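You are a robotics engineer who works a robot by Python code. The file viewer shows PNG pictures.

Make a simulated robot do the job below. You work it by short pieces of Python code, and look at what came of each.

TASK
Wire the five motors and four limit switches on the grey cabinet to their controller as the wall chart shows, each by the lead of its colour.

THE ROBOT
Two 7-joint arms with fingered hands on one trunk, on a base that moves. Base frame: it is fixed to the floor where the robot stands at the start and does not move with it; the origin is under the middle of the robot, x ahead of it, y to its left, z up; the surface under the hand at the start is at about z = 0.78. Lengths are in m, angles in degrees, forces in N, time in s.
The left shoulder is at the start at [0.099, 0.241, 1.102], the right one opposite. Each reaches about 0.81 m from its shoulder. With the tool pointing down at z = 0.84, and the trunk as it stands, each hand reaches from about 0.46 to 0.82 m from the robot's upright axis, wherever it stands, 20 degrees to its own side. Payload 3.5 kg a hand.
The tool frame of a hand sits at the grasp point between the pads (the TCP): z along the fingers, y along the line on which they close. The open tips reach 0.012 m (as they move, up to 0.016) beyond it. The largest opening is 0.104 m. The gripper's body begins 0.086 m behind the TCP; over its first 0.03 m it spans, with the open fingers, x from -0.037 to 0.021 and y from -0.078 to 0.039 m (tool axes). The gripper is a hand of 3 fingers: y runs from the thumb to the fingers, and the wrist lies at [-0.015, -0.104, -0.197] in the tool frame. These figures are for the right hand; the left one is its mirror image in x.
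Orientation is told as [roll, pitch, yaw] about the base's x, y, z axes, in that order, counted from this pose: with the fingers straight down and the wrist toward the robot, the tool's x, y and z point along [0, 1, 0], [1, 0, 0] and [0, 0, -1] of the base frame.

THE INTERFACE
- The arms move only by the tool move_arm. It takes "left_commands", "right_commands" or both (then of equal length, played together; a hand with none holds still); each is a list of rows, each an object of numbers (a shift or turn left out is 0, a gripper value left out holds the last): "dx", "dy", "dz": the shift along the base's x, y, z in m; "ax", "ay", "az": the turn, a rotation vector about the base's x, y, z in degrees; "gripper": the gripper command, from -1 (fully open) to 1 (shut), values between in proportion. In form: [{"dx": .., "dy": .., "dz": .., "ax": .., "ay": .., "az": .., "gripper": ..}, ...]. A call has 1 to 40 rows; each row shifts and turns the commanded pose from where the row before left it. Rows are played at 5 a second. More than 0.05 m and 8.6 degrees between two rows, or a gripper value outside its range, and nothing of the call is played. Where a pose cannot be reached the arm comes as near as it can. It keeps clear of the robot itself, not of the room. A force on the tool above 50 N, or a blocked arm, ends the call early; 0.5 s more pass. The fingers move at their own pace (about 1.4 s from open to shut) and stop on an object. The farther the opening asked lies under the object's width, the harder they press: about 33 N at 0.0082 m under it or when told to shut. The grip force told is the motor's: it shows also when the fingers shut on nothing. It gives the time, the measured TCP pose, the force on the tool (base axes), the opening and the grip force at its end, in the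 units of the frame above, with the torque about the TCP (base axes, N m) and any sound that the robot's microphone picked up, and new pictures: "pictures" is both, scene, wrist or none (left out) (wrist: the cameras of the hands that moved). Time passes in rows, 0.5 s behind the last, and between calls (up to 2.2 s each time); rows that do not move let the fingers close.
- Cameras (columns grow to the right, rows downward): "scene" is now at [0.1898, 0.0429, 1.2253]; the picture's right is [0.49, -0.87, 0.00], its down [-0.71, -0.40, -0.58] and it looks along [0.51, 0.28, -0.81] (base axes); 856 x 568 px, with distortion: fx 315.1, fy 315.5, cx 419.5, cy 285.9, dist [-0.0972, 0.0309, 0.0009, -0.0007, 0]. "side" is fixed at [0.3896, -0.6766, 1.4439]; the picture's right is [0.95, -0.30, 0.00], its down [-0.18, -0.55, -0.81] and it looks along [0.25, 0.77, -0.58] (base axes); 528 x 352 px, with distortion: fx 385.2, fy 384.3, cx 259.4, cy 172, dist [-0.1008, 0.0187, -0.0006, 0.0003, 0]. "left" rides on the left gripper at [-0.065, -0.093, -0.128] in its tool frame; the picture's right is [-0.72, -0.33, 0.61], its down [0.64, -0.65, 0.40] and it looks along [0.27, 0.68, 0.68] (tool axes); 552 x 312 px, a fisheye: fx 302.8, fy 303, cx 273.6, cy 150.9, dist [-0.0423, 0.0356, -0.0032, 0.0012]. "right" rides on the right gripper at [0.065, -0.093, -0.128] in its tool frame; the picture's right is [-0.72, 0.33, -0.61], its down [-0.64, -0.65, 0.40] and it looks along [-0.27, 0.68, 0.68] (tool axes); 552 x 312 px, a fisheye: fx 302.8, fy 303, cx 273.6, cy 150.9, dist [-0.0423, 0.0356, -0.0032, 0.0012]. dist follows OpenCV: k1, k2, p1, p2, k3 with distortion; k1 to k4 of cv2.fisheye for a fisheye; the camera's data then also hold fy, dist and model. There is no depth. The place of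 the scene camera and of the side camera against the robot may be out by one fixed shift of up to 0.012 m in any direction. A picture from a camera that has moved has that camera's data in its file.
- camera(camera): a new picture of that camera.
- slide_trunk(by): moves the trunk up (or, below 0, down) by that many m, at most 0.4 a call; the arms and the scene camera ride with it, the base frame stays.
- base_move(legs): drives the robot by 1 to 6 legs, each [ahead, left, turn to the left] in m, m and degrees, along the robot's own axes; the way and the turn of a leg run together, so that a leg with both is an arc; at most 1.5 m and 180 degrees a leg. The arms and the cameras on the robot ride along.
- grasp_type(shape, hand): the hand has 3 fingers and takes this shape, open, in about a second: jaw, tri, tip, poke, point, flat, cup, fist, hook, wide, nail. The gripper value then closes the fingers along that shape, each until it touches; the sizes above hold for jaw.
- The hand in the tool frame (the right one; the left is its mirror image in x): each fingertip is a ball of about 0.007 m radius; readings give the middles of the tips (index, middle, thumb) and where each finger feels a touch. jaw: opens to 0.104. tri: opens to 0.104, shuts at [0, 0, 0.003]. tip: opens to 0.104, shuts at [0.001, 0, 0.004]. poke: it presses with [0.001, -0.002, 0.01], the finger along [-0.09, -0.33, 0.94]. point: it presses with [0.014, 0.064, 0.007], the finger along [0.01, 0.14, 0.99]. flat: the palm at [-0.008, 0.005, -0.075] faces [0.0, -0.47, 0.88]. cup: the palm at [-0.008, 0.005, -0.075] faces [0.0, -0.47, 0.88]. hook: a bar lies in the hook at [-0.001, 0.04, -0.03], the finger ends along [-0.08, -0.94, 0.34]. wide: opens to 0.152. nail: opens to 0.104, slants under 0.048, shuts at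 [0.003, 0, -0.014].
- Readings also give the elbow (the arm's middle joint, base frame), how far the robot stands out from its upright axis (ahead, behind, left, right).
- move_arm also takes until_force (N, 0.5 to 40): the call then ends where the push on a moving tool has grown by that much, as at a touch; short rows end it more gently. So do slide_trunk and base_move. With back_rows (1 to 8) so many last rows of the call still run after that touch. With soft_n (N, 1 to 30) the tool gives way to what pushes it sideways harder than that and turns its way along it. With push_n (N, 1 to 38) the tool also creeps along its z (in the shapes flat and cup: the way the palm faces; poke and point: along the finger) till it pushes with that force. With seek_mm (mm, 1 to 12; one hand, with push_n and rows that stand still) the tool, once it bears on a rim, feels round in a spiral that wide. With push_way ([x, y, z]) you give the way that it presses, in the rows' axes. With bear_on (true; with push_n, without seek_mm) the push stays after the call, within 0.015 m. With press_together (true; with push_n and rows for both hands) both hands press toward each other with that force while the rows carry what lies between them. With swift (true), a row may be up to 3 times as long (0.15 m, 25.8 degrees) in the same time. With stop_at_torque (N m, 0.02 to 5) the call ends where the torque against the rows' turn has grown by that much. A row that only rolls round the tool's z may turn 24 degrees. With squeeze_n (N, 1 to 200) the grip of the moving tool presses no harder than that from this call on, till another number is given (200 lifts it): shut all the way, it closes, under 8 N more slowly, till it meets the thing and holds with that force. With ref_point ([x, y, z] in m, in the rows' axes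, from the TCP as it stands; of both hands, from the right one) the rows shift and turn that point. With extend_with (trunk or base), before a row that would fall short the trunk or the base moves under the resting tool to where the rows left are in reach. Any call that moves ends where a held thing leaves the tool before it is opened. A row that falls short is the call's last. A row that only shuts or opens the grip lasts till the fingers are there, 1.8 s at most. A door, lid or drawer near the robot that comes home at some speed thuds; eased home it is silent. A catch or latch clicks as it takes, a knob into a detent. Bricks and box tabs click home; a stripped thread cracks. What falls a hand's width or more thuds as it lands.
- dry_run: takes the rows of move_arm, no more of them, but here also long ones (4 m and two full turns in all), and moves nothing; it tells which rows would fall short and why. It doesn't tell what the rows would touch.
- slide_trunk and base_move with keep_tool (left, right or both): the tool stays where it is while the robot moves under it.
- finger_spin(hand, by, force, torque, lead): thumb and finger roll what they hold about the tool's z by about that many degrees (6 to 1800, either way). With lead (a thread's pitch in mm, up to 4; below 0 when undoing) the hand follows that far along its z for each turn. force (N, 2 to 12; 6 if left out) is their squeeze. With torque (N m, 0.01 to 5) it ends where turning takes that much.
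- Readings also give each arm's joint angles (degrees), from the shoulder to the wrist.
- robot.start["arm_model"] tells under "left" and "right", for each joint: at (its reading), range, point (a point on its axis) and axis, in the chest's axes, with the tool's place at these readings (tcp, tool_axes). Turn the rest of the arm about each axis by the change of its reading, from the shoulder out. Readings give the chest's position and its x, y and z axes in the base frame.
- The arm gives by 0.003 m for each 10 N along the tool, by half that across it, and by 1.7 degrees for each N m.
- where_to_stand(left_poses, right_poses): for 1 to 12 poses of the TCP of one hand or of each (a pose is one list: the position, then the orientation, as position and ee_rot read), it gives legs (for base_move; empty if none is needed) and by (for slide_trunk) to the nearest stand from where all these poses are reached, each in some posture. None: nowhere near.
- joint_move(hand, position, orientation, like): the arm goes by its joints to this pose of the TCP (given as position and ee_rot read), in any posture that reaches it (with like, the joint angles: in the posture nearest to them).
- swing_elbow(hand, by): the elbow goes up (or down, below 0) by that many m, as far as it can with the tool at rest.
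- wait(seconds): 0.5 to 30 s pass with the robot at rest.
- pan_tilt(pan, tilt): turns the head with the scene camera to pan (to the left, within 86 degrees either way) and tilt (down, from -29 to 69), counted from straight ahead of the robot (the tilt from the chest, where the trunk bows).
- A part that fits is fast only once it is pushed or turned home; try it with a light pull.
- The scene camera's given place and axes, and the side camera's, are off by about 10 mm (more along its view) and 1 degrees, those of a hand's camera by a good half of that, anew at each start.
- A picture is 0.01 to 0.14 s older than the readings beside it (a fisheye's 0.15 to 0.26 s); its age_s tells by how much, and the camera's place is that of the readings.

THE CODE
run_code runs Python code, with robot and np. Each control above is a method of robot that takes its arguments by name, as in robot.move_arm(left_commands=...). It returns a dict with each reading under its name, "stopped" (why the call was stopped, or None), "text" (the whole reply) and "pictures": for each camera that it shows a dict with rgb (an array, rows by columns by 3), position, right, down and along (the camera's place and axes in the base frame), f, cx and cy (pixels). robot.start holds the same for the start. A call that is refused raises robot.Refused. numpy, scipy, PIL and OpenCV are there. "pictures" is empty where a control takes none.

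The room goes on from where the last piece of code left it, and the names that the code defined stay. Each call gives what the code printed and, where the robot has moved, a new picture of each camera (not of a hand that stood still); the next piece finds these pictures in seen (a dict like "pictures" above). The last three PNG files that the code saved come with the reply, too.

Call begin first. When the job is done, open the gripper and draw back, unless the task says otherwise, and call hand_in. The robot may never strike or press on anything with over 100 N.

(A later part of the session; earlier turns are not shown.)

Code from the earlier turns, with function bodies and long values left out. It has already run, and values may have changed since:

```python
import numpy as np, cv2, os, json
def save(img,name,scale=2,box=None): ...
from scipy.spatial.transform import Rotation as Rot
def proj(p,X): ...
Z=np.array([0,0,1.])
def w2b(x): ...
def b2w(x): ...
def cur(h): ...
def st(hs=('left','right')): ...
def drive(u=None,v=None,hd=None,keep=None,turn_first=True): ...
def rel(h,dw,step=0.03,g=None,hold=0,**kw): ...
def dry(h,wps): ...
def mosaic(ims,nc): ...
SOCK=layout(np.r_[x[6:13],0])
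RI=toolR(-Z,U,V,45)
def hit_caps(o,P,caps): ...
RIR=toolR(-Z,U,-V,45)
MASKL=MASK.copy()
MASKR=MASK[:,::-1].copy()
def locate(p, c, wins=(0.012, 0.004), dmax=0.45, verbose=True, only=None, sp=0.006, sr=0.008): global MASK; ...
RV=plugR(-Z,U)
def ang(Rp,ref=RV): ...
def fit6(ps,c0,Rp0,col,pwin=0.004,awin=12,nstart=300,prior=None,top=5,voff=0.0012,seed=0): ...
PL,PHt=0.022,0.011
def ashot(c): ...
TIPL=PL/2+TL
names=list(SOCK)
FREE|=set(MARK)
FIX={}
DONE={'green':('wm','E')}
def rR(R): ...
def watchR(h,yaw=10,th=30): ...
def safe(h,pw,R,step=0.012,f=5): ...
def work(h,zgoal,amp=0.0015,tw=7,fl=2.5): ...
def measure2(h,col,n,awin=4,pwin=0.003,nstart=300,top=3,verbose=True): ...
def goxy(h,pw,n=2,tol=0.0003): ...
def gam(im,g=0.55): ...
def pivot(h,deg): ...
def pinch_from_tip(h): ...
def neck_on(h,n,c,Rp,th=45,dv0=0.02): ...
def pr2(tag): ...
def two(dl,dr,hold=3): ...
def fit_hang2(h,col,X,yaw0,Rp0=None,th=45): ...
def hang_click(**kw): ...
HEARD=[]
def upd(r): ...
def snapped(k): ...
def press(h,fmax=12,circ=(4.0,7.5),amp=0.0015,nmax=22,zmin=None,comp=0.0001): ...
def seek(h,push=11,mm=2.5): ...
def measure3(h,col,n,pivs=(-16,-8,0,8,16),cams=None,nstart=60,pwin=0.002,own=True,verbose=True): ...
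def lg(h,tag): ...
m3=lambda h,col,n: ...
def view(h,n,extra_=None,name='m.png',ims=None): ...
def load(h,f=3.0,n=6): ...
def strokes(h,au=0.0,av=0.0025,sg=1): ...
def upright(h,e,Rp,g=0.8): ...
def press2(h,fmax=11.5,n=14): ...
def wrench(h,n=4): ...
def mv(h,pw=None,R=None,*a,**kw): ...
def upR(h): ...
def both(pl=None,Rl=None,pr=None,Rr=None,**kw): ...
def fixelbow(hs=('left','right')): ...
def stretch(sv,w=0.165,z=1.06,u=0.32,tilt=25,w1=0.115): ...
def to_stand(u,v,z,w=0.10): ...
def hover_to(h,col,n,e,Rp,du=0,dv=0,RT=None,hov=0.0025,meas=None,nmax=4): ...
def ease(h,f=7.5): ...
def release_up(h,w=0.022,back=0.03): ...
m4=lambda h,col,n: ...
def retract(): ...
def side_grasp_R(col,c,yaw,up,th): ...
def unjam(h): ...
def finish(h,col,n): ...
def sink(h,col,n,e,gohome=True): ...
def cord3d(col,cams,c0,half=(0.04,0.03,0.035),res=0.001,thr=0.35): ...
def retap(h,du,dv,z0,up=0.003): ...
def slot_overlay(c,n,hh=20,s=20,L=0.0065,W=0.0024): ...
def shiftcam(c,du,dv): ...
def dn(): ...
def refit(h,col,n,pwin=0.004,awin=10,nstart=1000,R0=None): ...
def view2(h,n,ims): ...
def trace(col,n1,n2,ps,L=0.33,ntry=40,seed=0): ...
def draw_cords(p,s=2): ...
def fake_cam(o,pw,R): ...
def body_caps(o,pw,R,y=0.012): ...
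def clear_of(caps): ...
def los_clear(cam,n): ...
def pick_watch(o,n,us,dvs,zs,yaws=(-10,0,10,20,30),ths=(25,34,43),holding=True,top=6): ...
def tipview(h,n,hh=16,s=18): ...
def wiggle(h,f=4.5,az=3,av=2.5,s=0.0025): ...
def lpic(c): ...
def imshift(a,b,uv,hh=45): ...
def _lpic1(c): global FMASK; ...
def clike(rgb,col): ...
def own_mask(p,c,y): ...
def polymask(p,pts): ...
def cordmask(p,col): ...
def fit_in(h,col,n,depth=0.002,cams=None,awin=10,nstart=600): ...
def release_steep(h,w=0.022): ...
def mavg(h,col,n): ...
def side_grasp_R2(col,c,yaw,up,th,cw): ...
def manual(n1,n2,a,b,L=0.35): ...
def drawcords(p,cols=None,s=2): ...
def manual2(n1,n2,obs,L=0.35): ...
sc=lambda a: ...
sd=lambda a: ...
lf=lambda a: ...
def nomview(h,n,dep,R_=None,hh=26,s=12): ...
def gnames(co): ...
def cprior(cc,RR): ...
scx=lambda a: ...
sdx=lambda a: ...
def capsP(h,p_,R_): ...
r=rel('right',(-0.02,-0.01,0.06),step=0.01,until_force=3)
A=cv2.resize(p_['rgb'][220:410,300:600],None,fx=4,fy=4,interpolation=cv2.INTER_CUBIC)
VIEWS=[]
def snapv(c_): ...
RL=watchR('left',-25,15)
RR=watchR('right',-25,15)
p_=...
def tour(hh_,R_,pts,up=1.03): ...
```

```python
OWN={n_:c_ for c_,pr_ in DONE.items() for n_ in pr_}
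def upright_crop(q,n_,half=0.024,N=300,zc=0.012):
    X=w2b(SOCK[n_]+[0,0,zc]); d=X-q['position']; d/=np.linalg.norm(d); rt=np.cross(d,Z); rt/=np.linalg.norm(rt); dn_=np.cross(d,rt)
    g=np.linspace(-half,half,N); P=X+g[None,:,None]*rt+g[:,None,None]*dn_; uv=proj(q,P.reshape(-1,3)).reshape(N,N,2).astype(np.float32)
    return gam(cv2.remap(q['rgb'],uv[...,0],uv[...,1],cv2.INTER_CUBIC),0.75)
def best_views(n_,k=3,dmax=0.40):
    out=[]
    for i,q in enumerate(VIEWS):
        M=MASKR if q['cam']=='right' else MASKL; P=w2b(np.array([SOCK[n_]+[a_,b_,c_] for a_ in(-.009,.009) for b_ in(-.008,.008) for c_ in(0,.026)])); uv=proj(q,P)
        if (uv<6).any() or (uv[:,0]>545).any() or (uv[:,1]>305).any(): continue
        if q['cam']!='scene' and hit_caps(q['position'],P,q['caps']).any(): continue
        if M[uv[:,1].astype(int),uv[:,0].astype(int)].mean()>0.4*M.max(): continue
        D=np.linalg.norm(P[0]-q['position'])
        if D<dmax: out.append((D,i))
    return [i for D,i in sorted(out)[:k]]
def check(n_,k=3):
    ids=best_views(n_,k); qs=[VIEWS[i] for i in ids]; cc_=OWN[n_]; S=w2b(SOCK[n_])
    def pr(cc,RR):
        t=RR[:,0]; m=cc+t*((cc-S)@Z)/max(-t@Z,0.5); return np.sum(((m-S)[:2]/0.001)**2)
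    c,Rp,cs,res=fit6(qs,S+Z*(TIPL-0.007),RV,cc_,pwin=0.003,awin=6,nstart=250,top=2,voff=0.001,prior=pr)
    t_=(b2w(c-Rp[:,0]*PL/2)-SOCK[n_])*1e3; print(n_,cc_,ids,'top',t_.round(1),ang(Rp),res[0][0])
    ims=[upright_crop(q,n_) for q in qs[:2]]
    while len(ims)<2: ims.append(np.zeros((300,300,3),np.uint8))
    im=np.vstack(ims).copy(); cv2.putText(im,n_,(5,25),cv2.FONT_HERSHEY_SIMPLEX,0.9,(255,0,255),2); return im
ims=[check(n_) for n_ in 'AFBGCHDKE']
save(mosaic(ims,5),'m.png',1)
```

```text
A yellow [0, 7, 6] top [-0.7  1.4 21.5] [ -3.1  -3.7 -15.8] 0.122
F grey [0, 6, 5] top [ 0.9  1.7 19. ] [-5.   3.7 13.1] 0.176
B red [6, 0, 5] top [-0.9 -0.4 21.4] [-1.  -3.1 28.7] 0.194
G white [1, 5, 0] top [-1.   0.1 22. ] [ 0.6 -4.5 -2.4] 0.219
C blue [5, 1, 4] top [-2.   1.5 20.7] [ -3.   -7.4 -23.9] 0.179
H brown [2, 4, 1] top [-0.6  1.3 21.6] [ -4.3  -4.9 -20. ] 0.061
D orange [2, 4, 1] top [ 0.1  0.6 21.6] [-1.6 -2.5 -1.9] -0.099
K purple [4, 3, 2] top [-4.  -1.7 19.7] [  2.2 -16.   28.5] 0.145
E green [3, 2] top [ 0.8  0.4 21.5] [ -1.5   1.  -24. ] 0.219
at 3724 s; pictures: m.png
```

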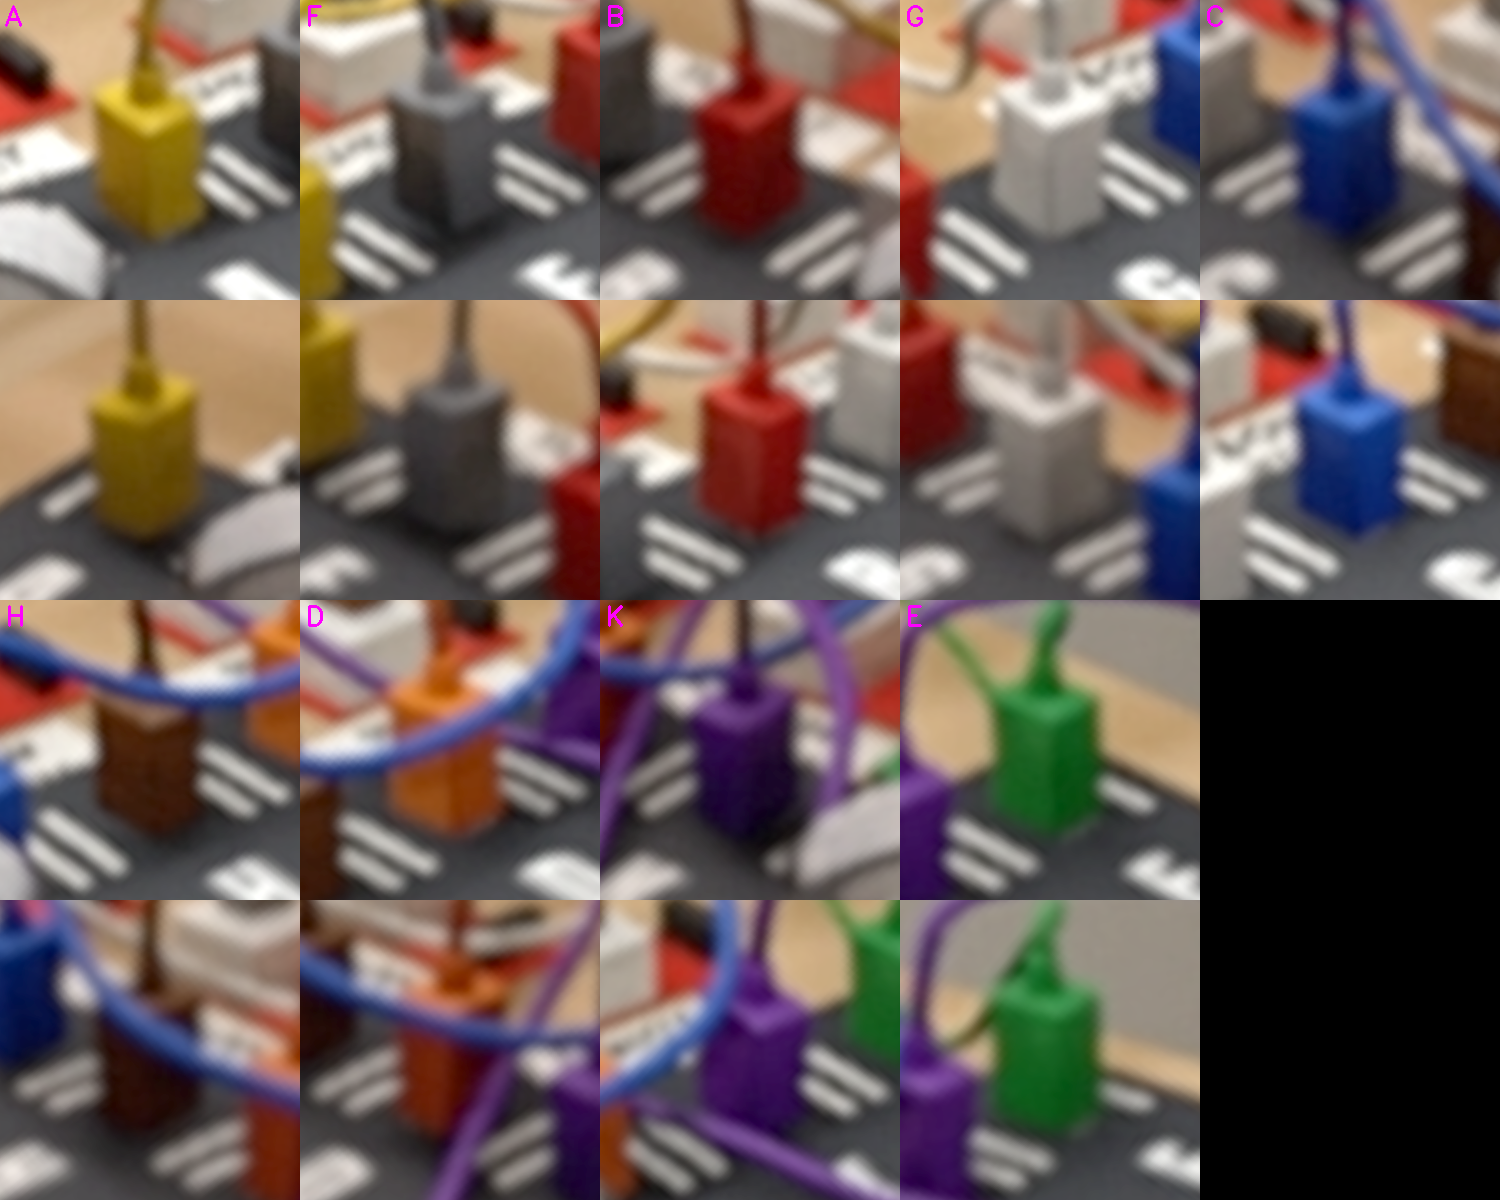

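```python
drive(-0.10,-0.22,0); st(); N0=len(VIEWS)
RL=watchR('left',-20,22); RR=watchR('right',-20,22)
PL_=[(0.52,0.03,0.975),(0.54,-0.06,0.975),(0.54,-0.15,0.975),(0.54,-0.24,0.975),(0.54,-0.31,0.975)]
PR_=[(0.55,-0.48,0.965),(0.54,-0.40,0.975),(0.54,-0.31,0.975),(0.54,-0.22,0.975),(0.53,-0.14,0.975)]
print(dry('left',[(p_,RL) for p_ in PL_])['text'][:120]); print(dry('right',[(p_,RR) for p_ in PR_])['text'][:120])
tour('left',RL,PL_,up=1.06); safe('left',(0.42,0.0,1.08),RI,f=3,step=0.025)
tour('right',RR,PR_,up=1.06); safe('right',(0.42,-0.44,1.08),RIR,f=3,step=0.025)
ims=[check(n_) for n_ in ('tm','sm','em','wm','hm','ts','ss','es','ws')]
save(mosaic(ims,5),'m.png',1)
```

```text
left w [ 0.4245 -0.019   1.08  ] rot [-45.0, 0.2, 13.5] F [-0.5  0.5  0.1] gap 0.0135 grip 0.1 q [73, 69, -53, 116, 87, -50, 60] elb [0.1  0.29 1.14]
right w [ 0.4213 -0.4211  1.0769] rot [45.1, -0.1, 13.0] F [ 0.  -0.3 -0.1] gap 0.0209 grip 0.0 q [76, 70, -57, 116, 88, -48, 59] elb [ 0.09 -0.73  1.15]
stand [-0.0988 -0.2203  0.2724  1.1796] t 3724.6
every row is in reach
left fingertips at the last pose, as now bent (base frame): [[0.606, -0.176, 0.975], [0.564, -0.14
every row is in reach
right fingertips at the last pose, as now bent (base frame): [[0.562, -0.015, 0.976], [0.537, -0.0
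8 left 3 [0.408 0.086 1.078] [-1.1  1.3 -0. ]
9 left 1 [ 0.427 -0.003  1.078] [-0.1  0.6 -0.1]
10 left 2 [ 0.43  -0.093  1.077] [1.1 0.8 0.1]
11 left 1 [ 0.428 -0.184  1.076] [-0.3  0.4 -0.1]
12 left 0 [ 0.427 -0.253  1.078] [0. 0. 0.]
13 right 0 [ 0.443 -0.539  1.055] [0. 0. 0.]
14 right 0 [ 0.434 -0.459  1.067] [0. 0. 0.]
15 right 1 [ 0.436 -0.366  1.067] [0.7 1.3 0.1]
16 right 2 [ 0.434 -0.276  1.067] [-0.6  2.6 -0.5]
17 right 1 [ 0.425 -0.196  1.067] [-1.2  1.4  0. ]
tm red [16] top [-3.4 -6.  27.5] [ 13.1  -5.9 -12. ] 0.231
sm orange [15, 8] top [-2.4  2.2 22.1] [ -7.3  -8.8 -12.6] 0.124
em yellow [14, 9] top [-0.6 -3.8 23.3] [ 9.9 -3.8  0.6] 0.141
wm green [13, 10] top [ 2.1 -6.  19.7] [ 16.7   9.9 -36.1] 0.091
hm blue [11] top [-10.6   9.9  27.7] [-24.1 -15.3  25. ] 0.222
ts white [7, 0] top [ 1.3 -0.2 22.4] [-0.6  1.5 -5.4] 0.01
ss grey [1, 6] top [-1.  -0.8 24.7] [ 3.4 -5.2  9.2] -0.1
es purple [2] top [-10.9   7.3  24.2] [-14.3 -25.9  -7.2] 0.303
Traceback (most recent call last):
  File "code397", line 20, in check
    c,Rp,cs,res=fit6(qs,S+Z*(TIPL-0.007),RV,cc_,pwin=0.003,awin=6,nstart=250,top=2,voff=0.001,prior=pr)
                ~~~~^^^^^^^^^^^^^^^^^^^^^^^^^^^^^^^^^^^^^^^^^^^^^^^^^^^^^^^^^^^^^^^^^^^^^^^^^^^^^^^^^^^
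  File "code34", line 66, in fit6
    x0=np.zeros(6+ne); VV=vis(x0)
                          ~~~^^^^
  File "code34", line 60, in vis
    def vis(x): c,Rp=P(x); return [(vis_edges(p,c+off(x,i),Rp,big),vis_faces(p,c+off(x,i),Rp,big)) for i,p in enumerate(ps)]
                     ~^^^
  File "code34", line 58, in P
    def P(x): return c0+x[:3]*1e-3,Rot.from_rotvec(x[3:6]*0.07).as_matrix()@Rp0
                                   ~~~~~~~~~~~~~~~^^^^^^^^^^^^^
ValueError: Expected `rot_vec` to have shape (3,) or (N, 3), got (1,)
at 3819 s; pictures: scene, right, left, side
```

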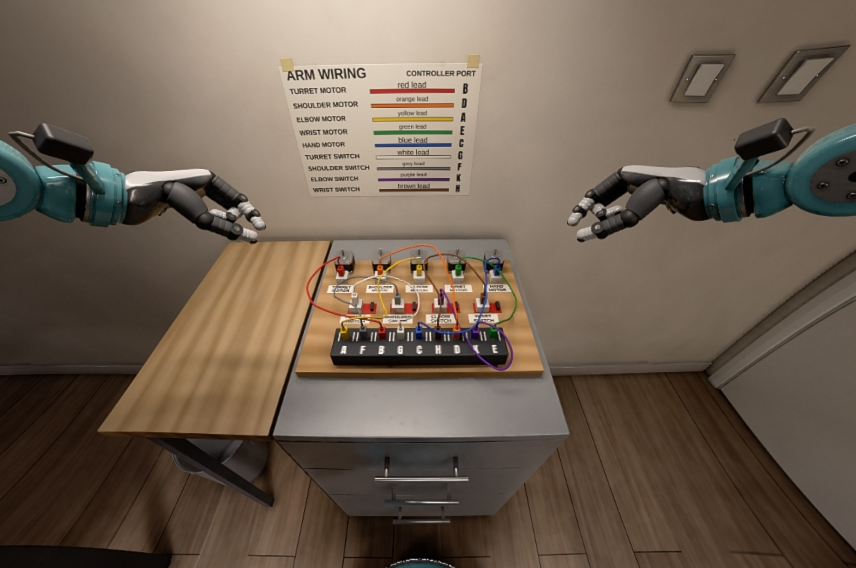

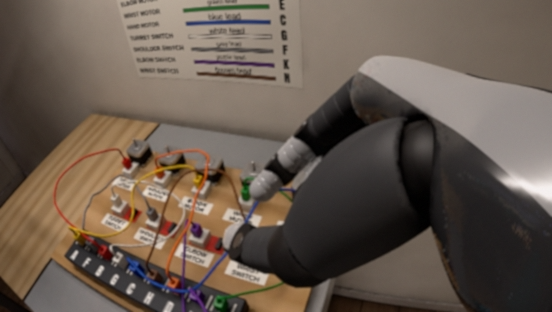

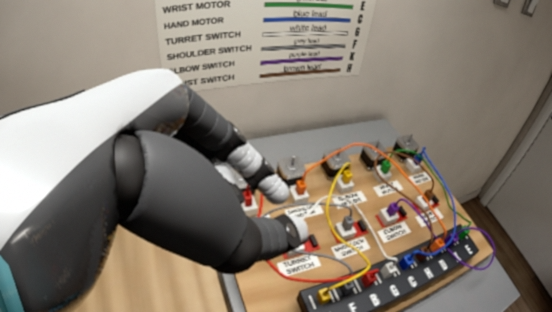

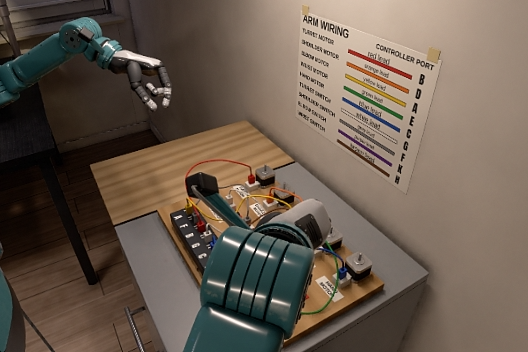

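```python
def bv2(n_,dmax=0.52):
    out=[]
    for i,q in enumerate(VIEWS):
        M=MASKR if q['cam']=='right' else MASKL; P=w2b(np.array([SOCK[n_]+[0,0,c_] for c_ in(0,0.012,.024)])); uv=proj(q,P)
        if (uv<5).any() or (uv[:,0]>546).any() or (uv[:,1]>306).any(): continue
        if hit_caps(q['position'],P,q['caps']).any(): continue
        D=np.linalg.norm(P[0]-q['position'])
        if D<dmax: out.append((D,i))
    return [i for D,i in sorted(out)]
rows=[]
for n_ in ('tm','sm','em','wm','hm','ts','ss','es','ws'):
    ids=bv2(n_)[:5]; print(n_,ids); col_=[upright_crop(VIEWS[i],n_,half=0.028,N=190,zc=0.008) for i in ids]
    while len(col_)<5: col_.append(np.zeros((190,190,3),np.uint8))
    im=np.vstack(col_).copy(); cv2.putText(im,n_,(5,22),cv2.FONT_HERSHEY_SIMPLEX,0.8,(255,0,255),2); rows.append(im)
save(np.hstack(rows),'m.png',1)
```

```text
tm [11, 16, 1, 0, 2]
sm [12, 15, 8, 2, 7]
em [14, 9, 7, 13, 3]
wm [17, 13, 10, 7, 9]
hm [16, 11, 6, 10, 4]
ts [11, 3, 0, 7, 6]
ss [11, 12, 1, 6, 0]
es [17, 7, 2, 5, 4]
ws [16, 6, 7, 3, 2]
at 3819 s; pictures: m.png
```

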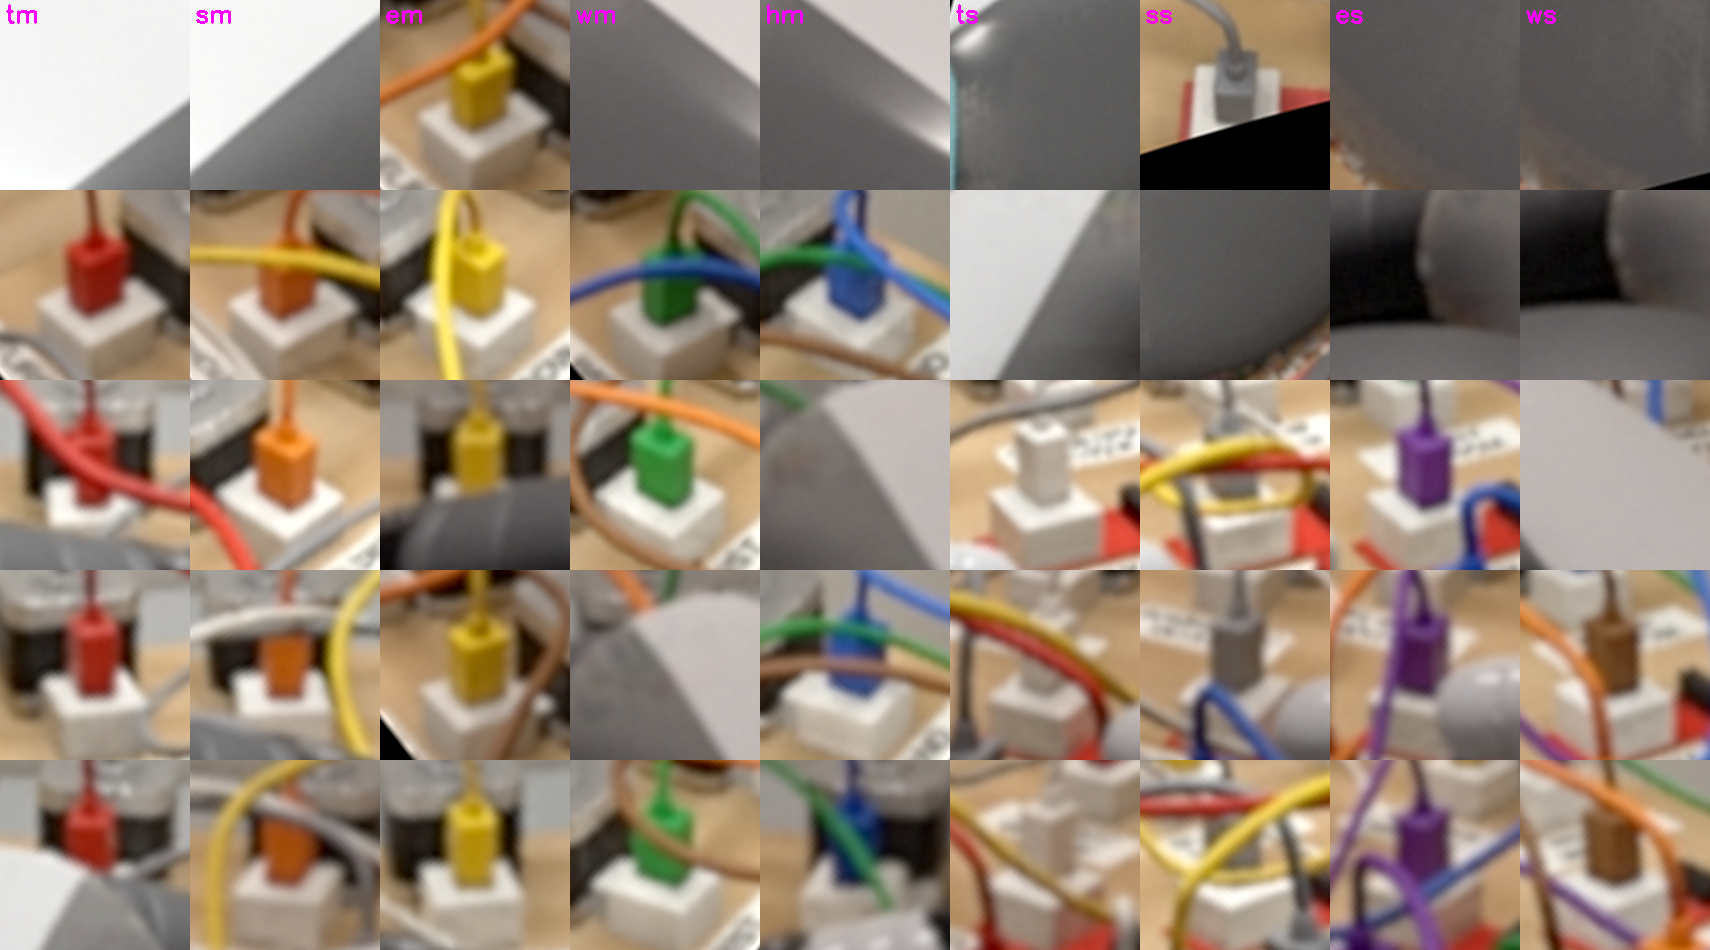

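```python
drive(-0.07,-0.33,0); st()
cands=[((0.625,-0.49,0.875),watchR('right',5,22)),((0.64,-0.49,0.885),watchR('right',22,25)),((0.585,-0.50,0.89),watchR('right',-15,22))]
for p_,R_ in cands:
    q=fake_cam('right',np.array(p_),R_); uv=proj(q,w2b(SOCK['hm']))[0]; d=b2w(q['position'])-SOCK['hm']
    print(p_,uv.round(0),MASKR[int(uv[1]),int(uv[0])],np.linalg.norm(d).round(3),np.degrees(np.arcsin(d[2]/np.linalg.norm(d))).round(0),dry('right',[((p_[0],p_[1]-0.02,1.0),R_),(p_,R_)])['text'][:110])
```

```text
left w [ 0.4484 -0.1109  1.0805] rot [-44.9, 0.0, 13.2] F [0.5 0.2 0.1] gap 0.0135 grip 0.2 q [54, 63, -28, 114, 84, -61, 54] elb [0.13 0.17 1.09]
right w [ 0.4486 -0.5488  1.0825] rot [45.4, 0.0, 12.8] F [-0.4  0.6 -0.8] gap 0.0209 grip 0.2 q [53, 62, -26, 114, 85, -61, 54] elb [ 0.13 -0.83  1.09]
stand [-0.0718 -0.3253  0.1724  1.1808] t 3820.7
(0.625, -0.49, 0.875) [198. 256.] 0 0.244 37.0 right hand would fall short: row 2 (row 2: the arm is stretched; short by 0.041 m and 0.0 degrees; the last po
(0.64, -0.49, 0.885) [204. 247.] 0 0.255 39.0 right hand would fall short: row 2, 3 (row 2: the arm is stretched; short by 0.04 m and 6.0 degrees; the last 
(0.585, -0.5, 0.89) [200. 258.] 0 0.266 38.0 every row is in reach
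right fingertips at the last pose, as now bent (base frame): [[0.699, -0.35, 0.888], [0.
at 3821 s; pictures: scene, right, left, side
```

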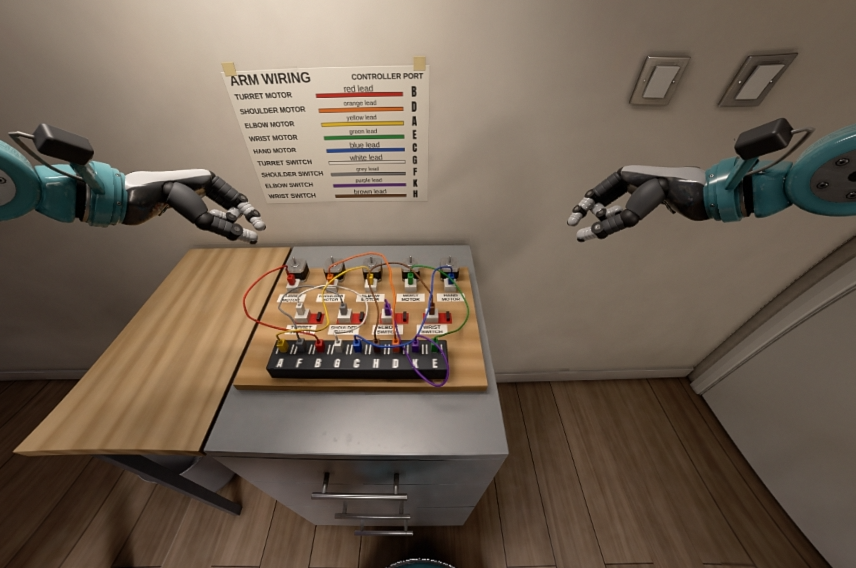

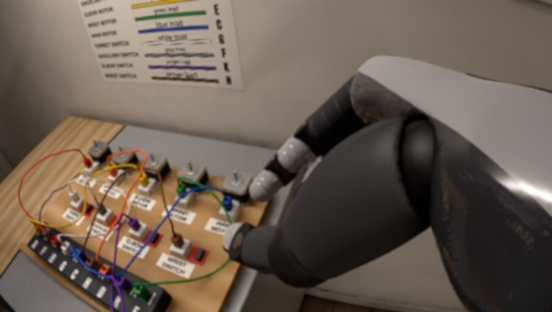

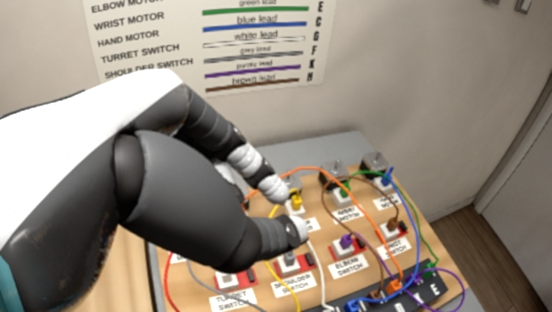

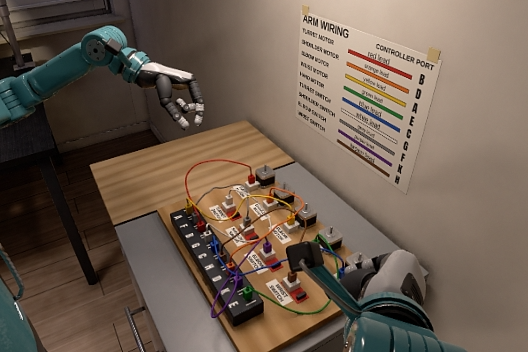

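```python
N1=len(VIEWS)
tour('right',watchR('right',-15,18),[(0.585,-0.50,0.885),(0.565,-0.50,0.885),(0.50,-0.49,0.90)],up=1.04)
safe('right',(0.45,-0.55,1.08),RIR,f=3,step=0.025)
tour('left',watchR('left',-10,34),[(0.585,-0.10,0.975),(0.585,-0.27,0.975)],up=1.06); safe('left',(0.45,-0.11,1.08),RI,f=3,step=0.025)
def check2(n_,ids):
    qs=[VIEWS[i] for i in ids]; cc_=OWN[n_]; S=w2b(SOCK[n_])
    for q in qs:
        m=np.zeros(q['rgb'].shape[:2],np.uint8)
        for c2 in ('green','blue','yellow','red'):
            if c2!=cc_: m|=(clike(q['rgb'],c2)>0.5).astype(np.uint8)
        q['mask']=cv2.dilate(m,np.ones((3,3),np.uint8))
    def pr(cc,RR):
        t=RR[:,0]; m=cc+t*((cc-S)@Z)/max(-t@Z,0.5); return np.sum(((m-S)[:2]/0.001)**2)+(np.degrees(Rot.from_matrix(RR@RV.T).magnitude())/4)**2
    c,Rp,cs,res=fit6(qs,S+Z*(TIPL-0.007),RV,cc_,pwin=0.003,awin=6,nstart=300,top=3,voff=0.001,prior=pr)
    print(n_,cc_,ids,'top',((b2w(c-Rp[:,0]*PL/2)-SOCK[n_])*1e3).round(1),ang(Rp),res[0][0])
    for q in qs: q['mask']=None
check2('hm',[N1,N1+1,N1+4]); check2('em',[N1+3,14,9]); check2('wm',[N1+4,10,13]); check2('ws',[N1+2,3]); check2('tm',[16,0]); check2('sm',[8,15])
L=[('hm',N1),('hm',N1+1),('hm',N1+4),('ws',N1+2),('em',N1+3),('wm',N1+4),('wm',N1),('es',N1+2)]
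save(mosaic([upright_crop(VIEWS[i],n_,half=0.026,N=380,zc=0.008) for n_,i in L],4),'m.png',1)
```

```text
18 right 0 [ 0.484 -0.572  0.972] [0. 0. 0.]
19 right 5 [ 0.466 -0.572  0.972] [ 1.7  0.2 -0.2]
20 right 3 [ 0.399 -0.563  0.985] [-0.2  1.2  0. ]
21 left 2 [ 0.489 -0.049  1.093] [-0.4  0.6 -0.3]
22 left 0 [ 0.488 -0.219  1.091] [0. 0. 0.]
hm blue [18, 19, 22] top [-1.7 -1.7 23.2] [ 4.7 -4.5  1.9] 0.181
em yellow [21, 14, 9] top [-0.9  0.4 23. ] [-2.6 -3.6  0.2] 0.119
wm green [22, 10, 13] top [ 1.2  1.  21.6] [-3.1 -0.8  0.7] 0.219
ws brown [20, 3] top [ 0.1  0.2 21.9] [ 2.1 -2.  -4.6] 0.181
tm red [16, 0] top [ 0.  -1.4 24.2] [ 5.8 -2.1 -2. ] 0.123
sm orange [8, 15] top [-1.2  1.  23.5] [-4.1 -3.8  0.9] 0.212
at 3884 s; pictures: scene, right, side, m.png
```

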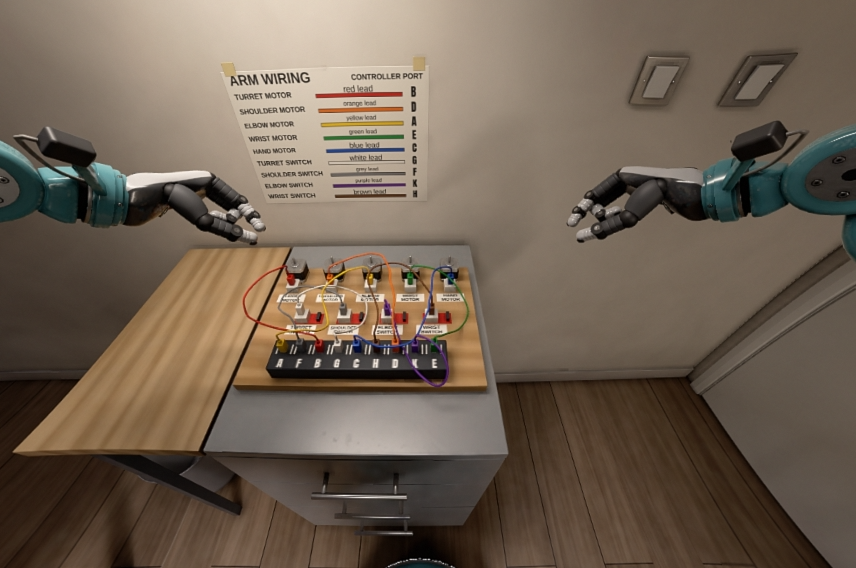

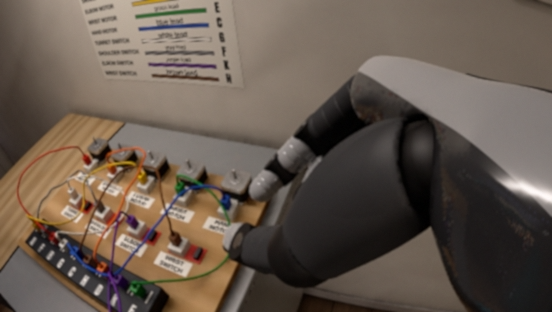

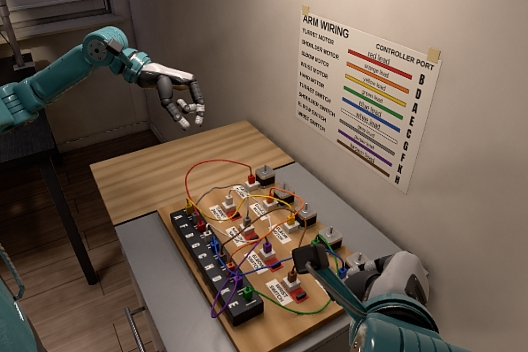

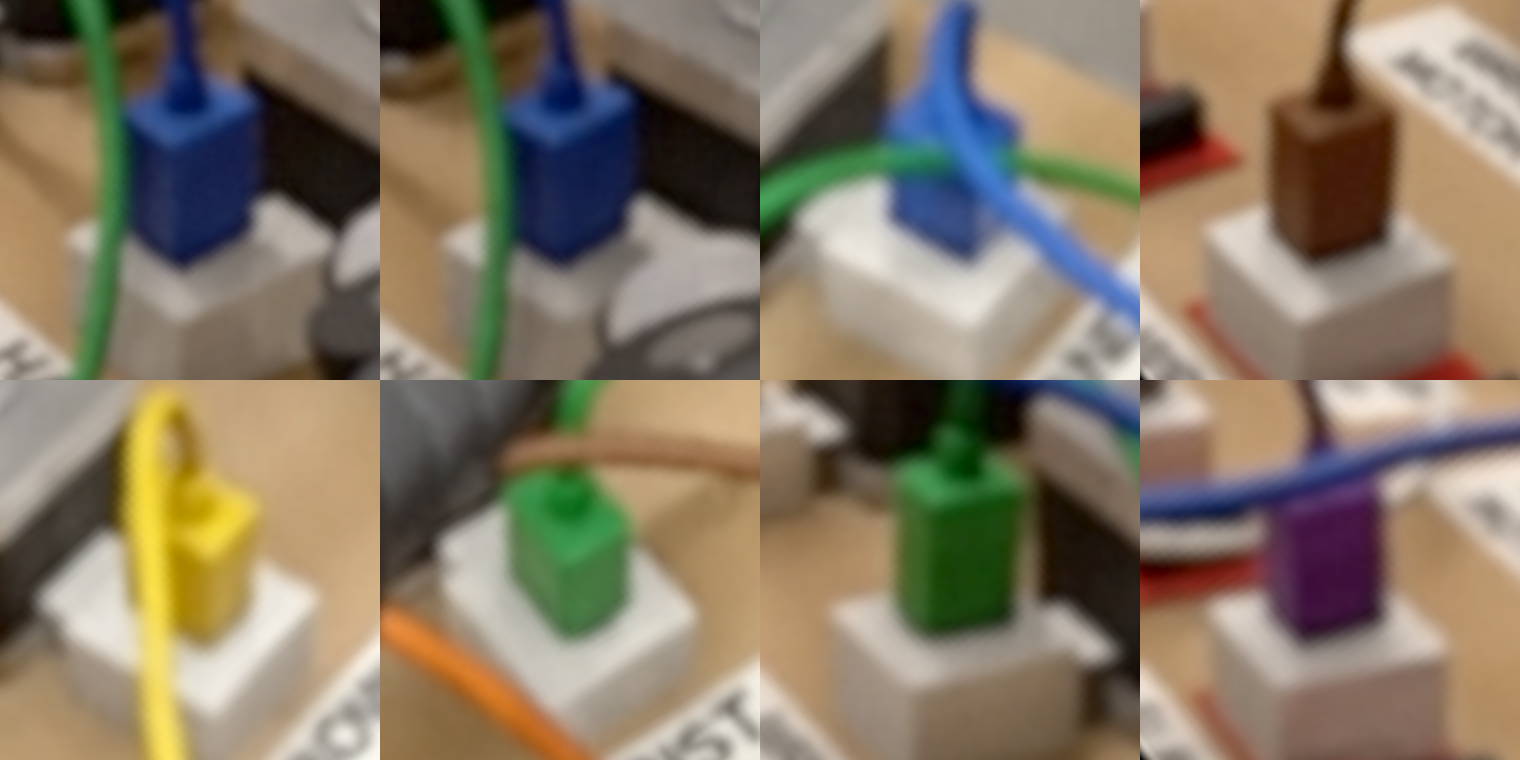

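```python
def gridc(n_,i):
    im=upright_crop(VIEWS[i],n_,half=0.024,N=400,zc=0.006).copy()
    for y in range(0,400,25): cv2.line(im,(0,y),(14,y),(255,0,255),1); cv2.line(im,(386,y),(400,y),(255,0,255),1)
    cv2.putText(im,n_,(20,25),cv2.FONT_HERSHEY_SIMPLEX,0.8,(255,0,255),2); return im
L=[('tm',16),('sm',15),('em',14),('wm',13),('sm',8),('em',9),('wm',10),('hm',11)]
save(mosaic([gridc(*a) for a in L],4),'m.png',1)
```

```text
at 3884 s; pictures: m.png
```

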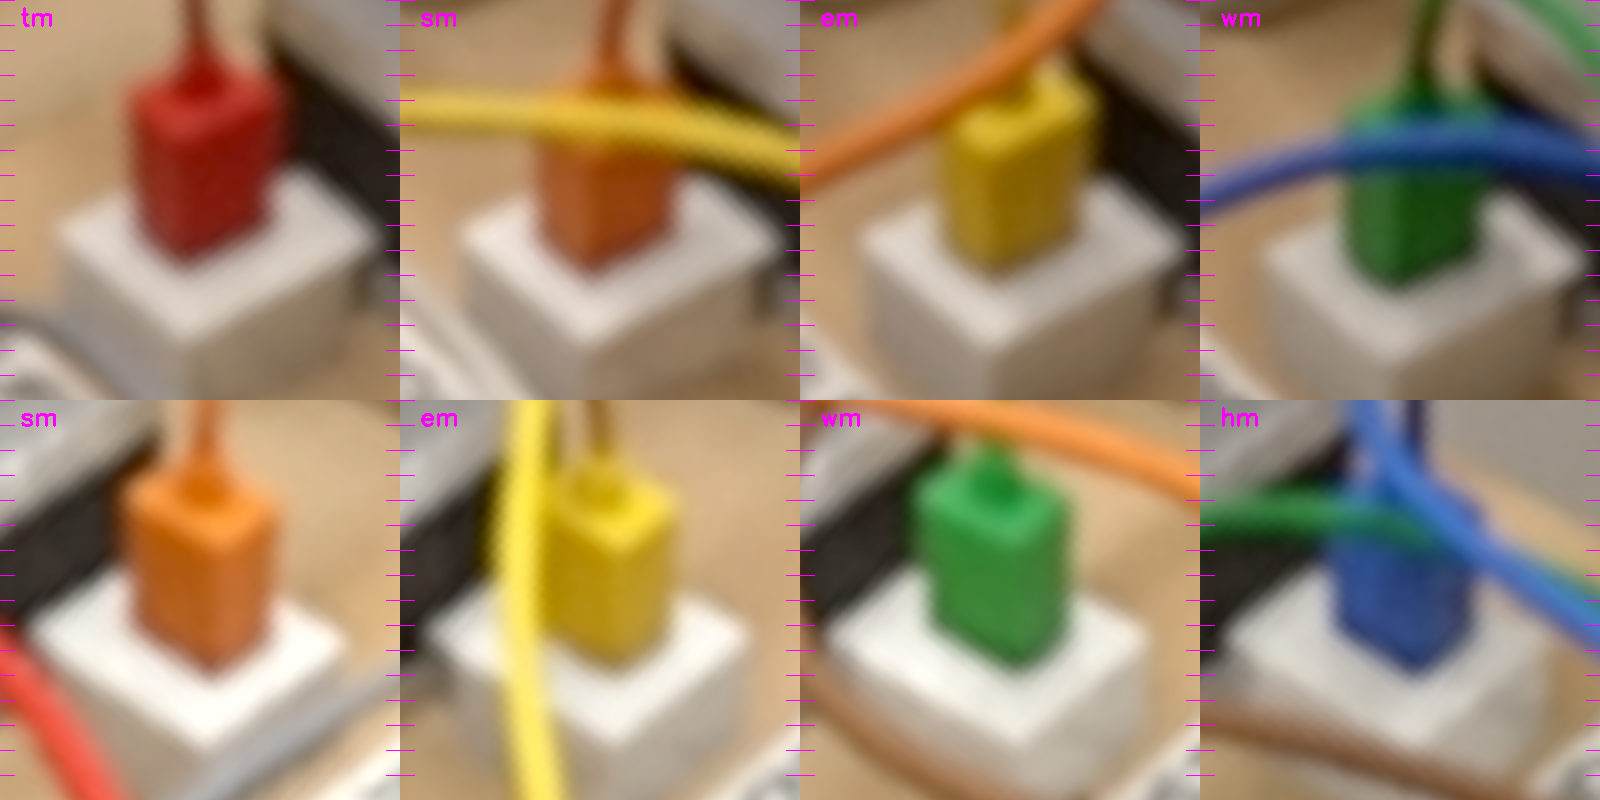

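```python
robot.move_arm(left_commands=[{'gripper':-1.0}]+[{'dx':0.}]*7,right_commands=[{'gripper':-1.0}]+[{'dx':0.}]*7)
upd(robot.wait(seconds=1)); drive(-0.20,-0.22,0); upd(robot.wait(seconds=5)); st()
p_=ashot('scene')
save(np.vstack([cv2.resize(p_['rgb'][45:190,280:560],None,fx=4.5,fy=4.5,interpolation=cv2.INTER_CUBIC),cv2.resize(p_['rgb'][205:345,280:560],None,fx=4.5,fy=4.5,interpolation=cv2.INTER_CUBIC)]),'m.png',1)
print(HEARD[-6:], {str(x_[1]) if isinstance(x_,(tuple,list)) else str(x_) for x_ in HEARD})
```

```text
left w [ 0.3213 -0.0022  1.0779] rot [-44.8, 0.2, 13.2] F [0.2 0.6 0.4] gap 0.0951 grip 0.0 q [52, 60, -24, 114, 83, -64, 53] elb [0.   0.28 1.08]
right w [ 0.3221 -0.4421  1.0788] rot [45.0, 0.0, 13.4] F [0.8 0.5 0.2] gap 0.0949 grip 0.1 q [50, 58, -20, 113, 82, -66, 52] elb [ 0.01 -0.71  1.07]
stand [-0.1983 -0.2184  0.1724  1.1808] t 3897.9
[(2787.0, 'heard: snap'), (2881.0, 'heard: snap'), (3179.1, 'heard: snap'), (3294.4, 'heard: snap'), (3520.8, 'heard: snap'), (3622.6, 'heard: snap')] {'heard: snap'}
at 3898 s; pictures: scene, right, left, side, m.png
```

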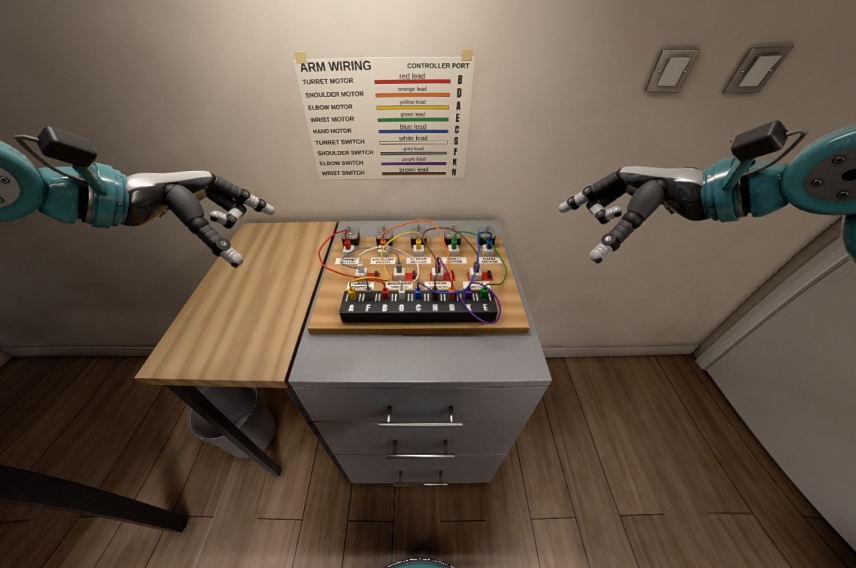

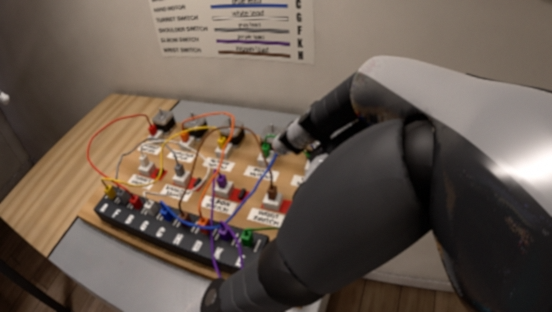

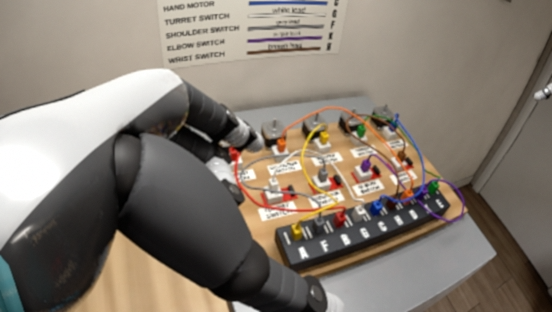

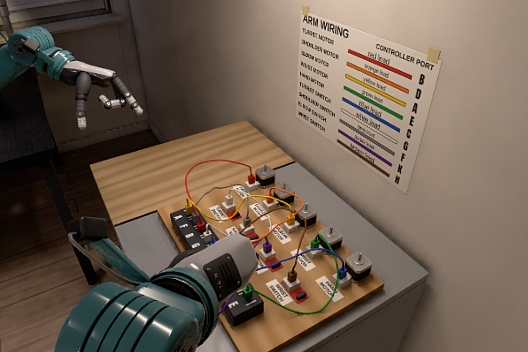

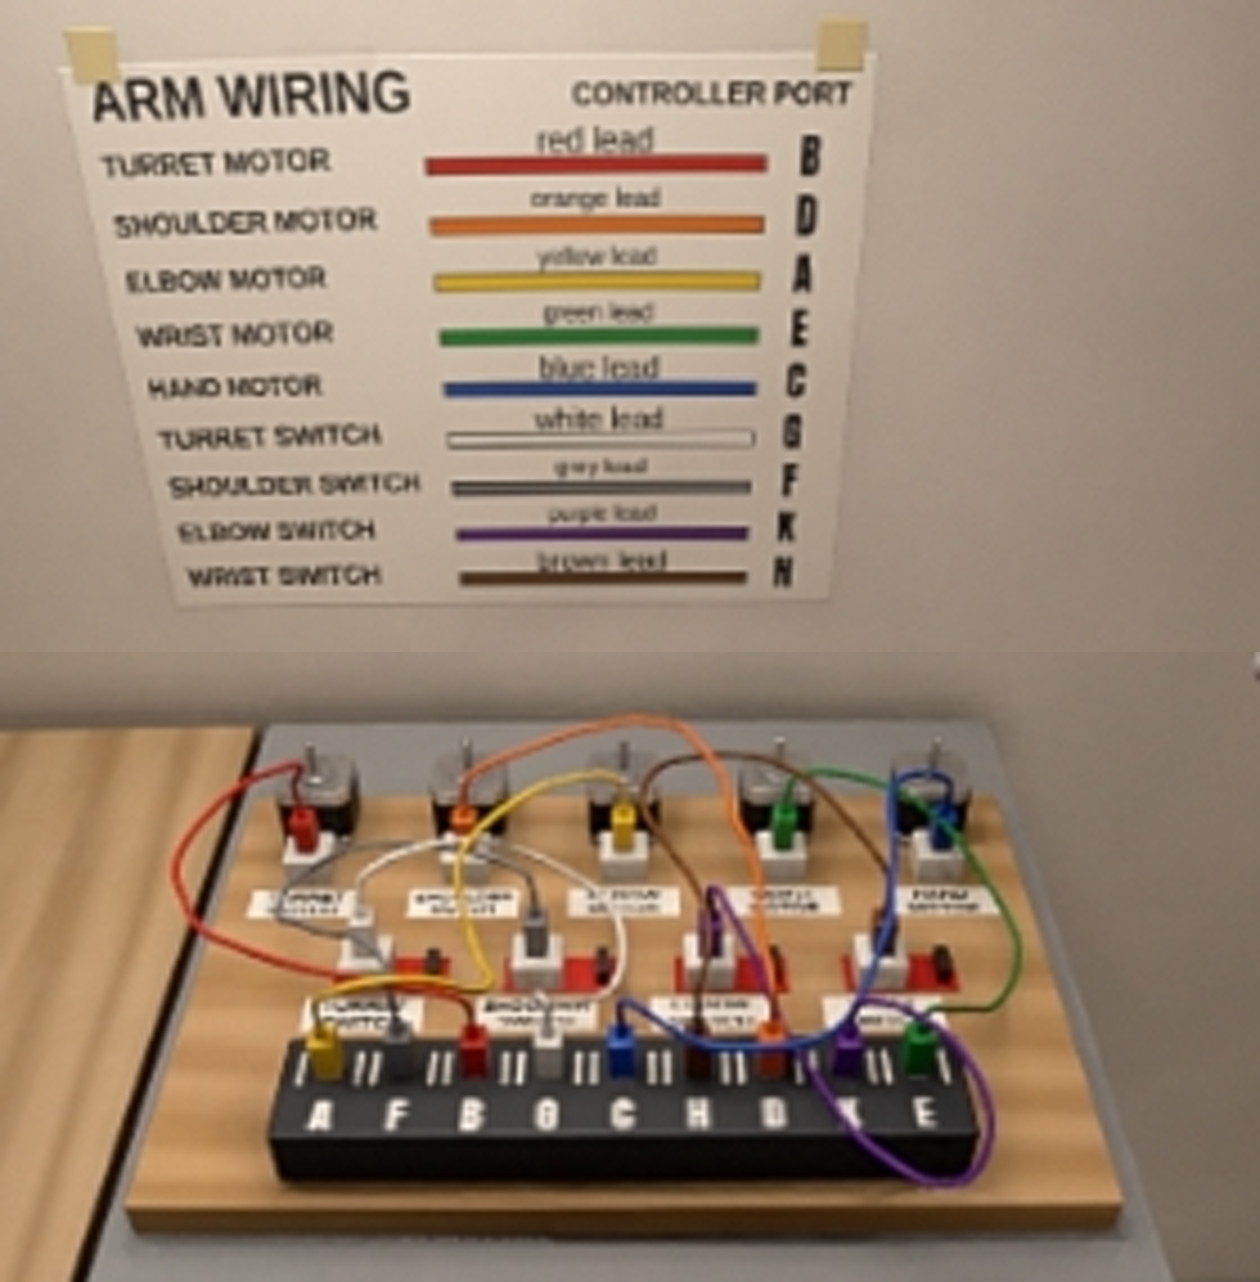

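Request:
hand_in()

```text
Handed in.
```

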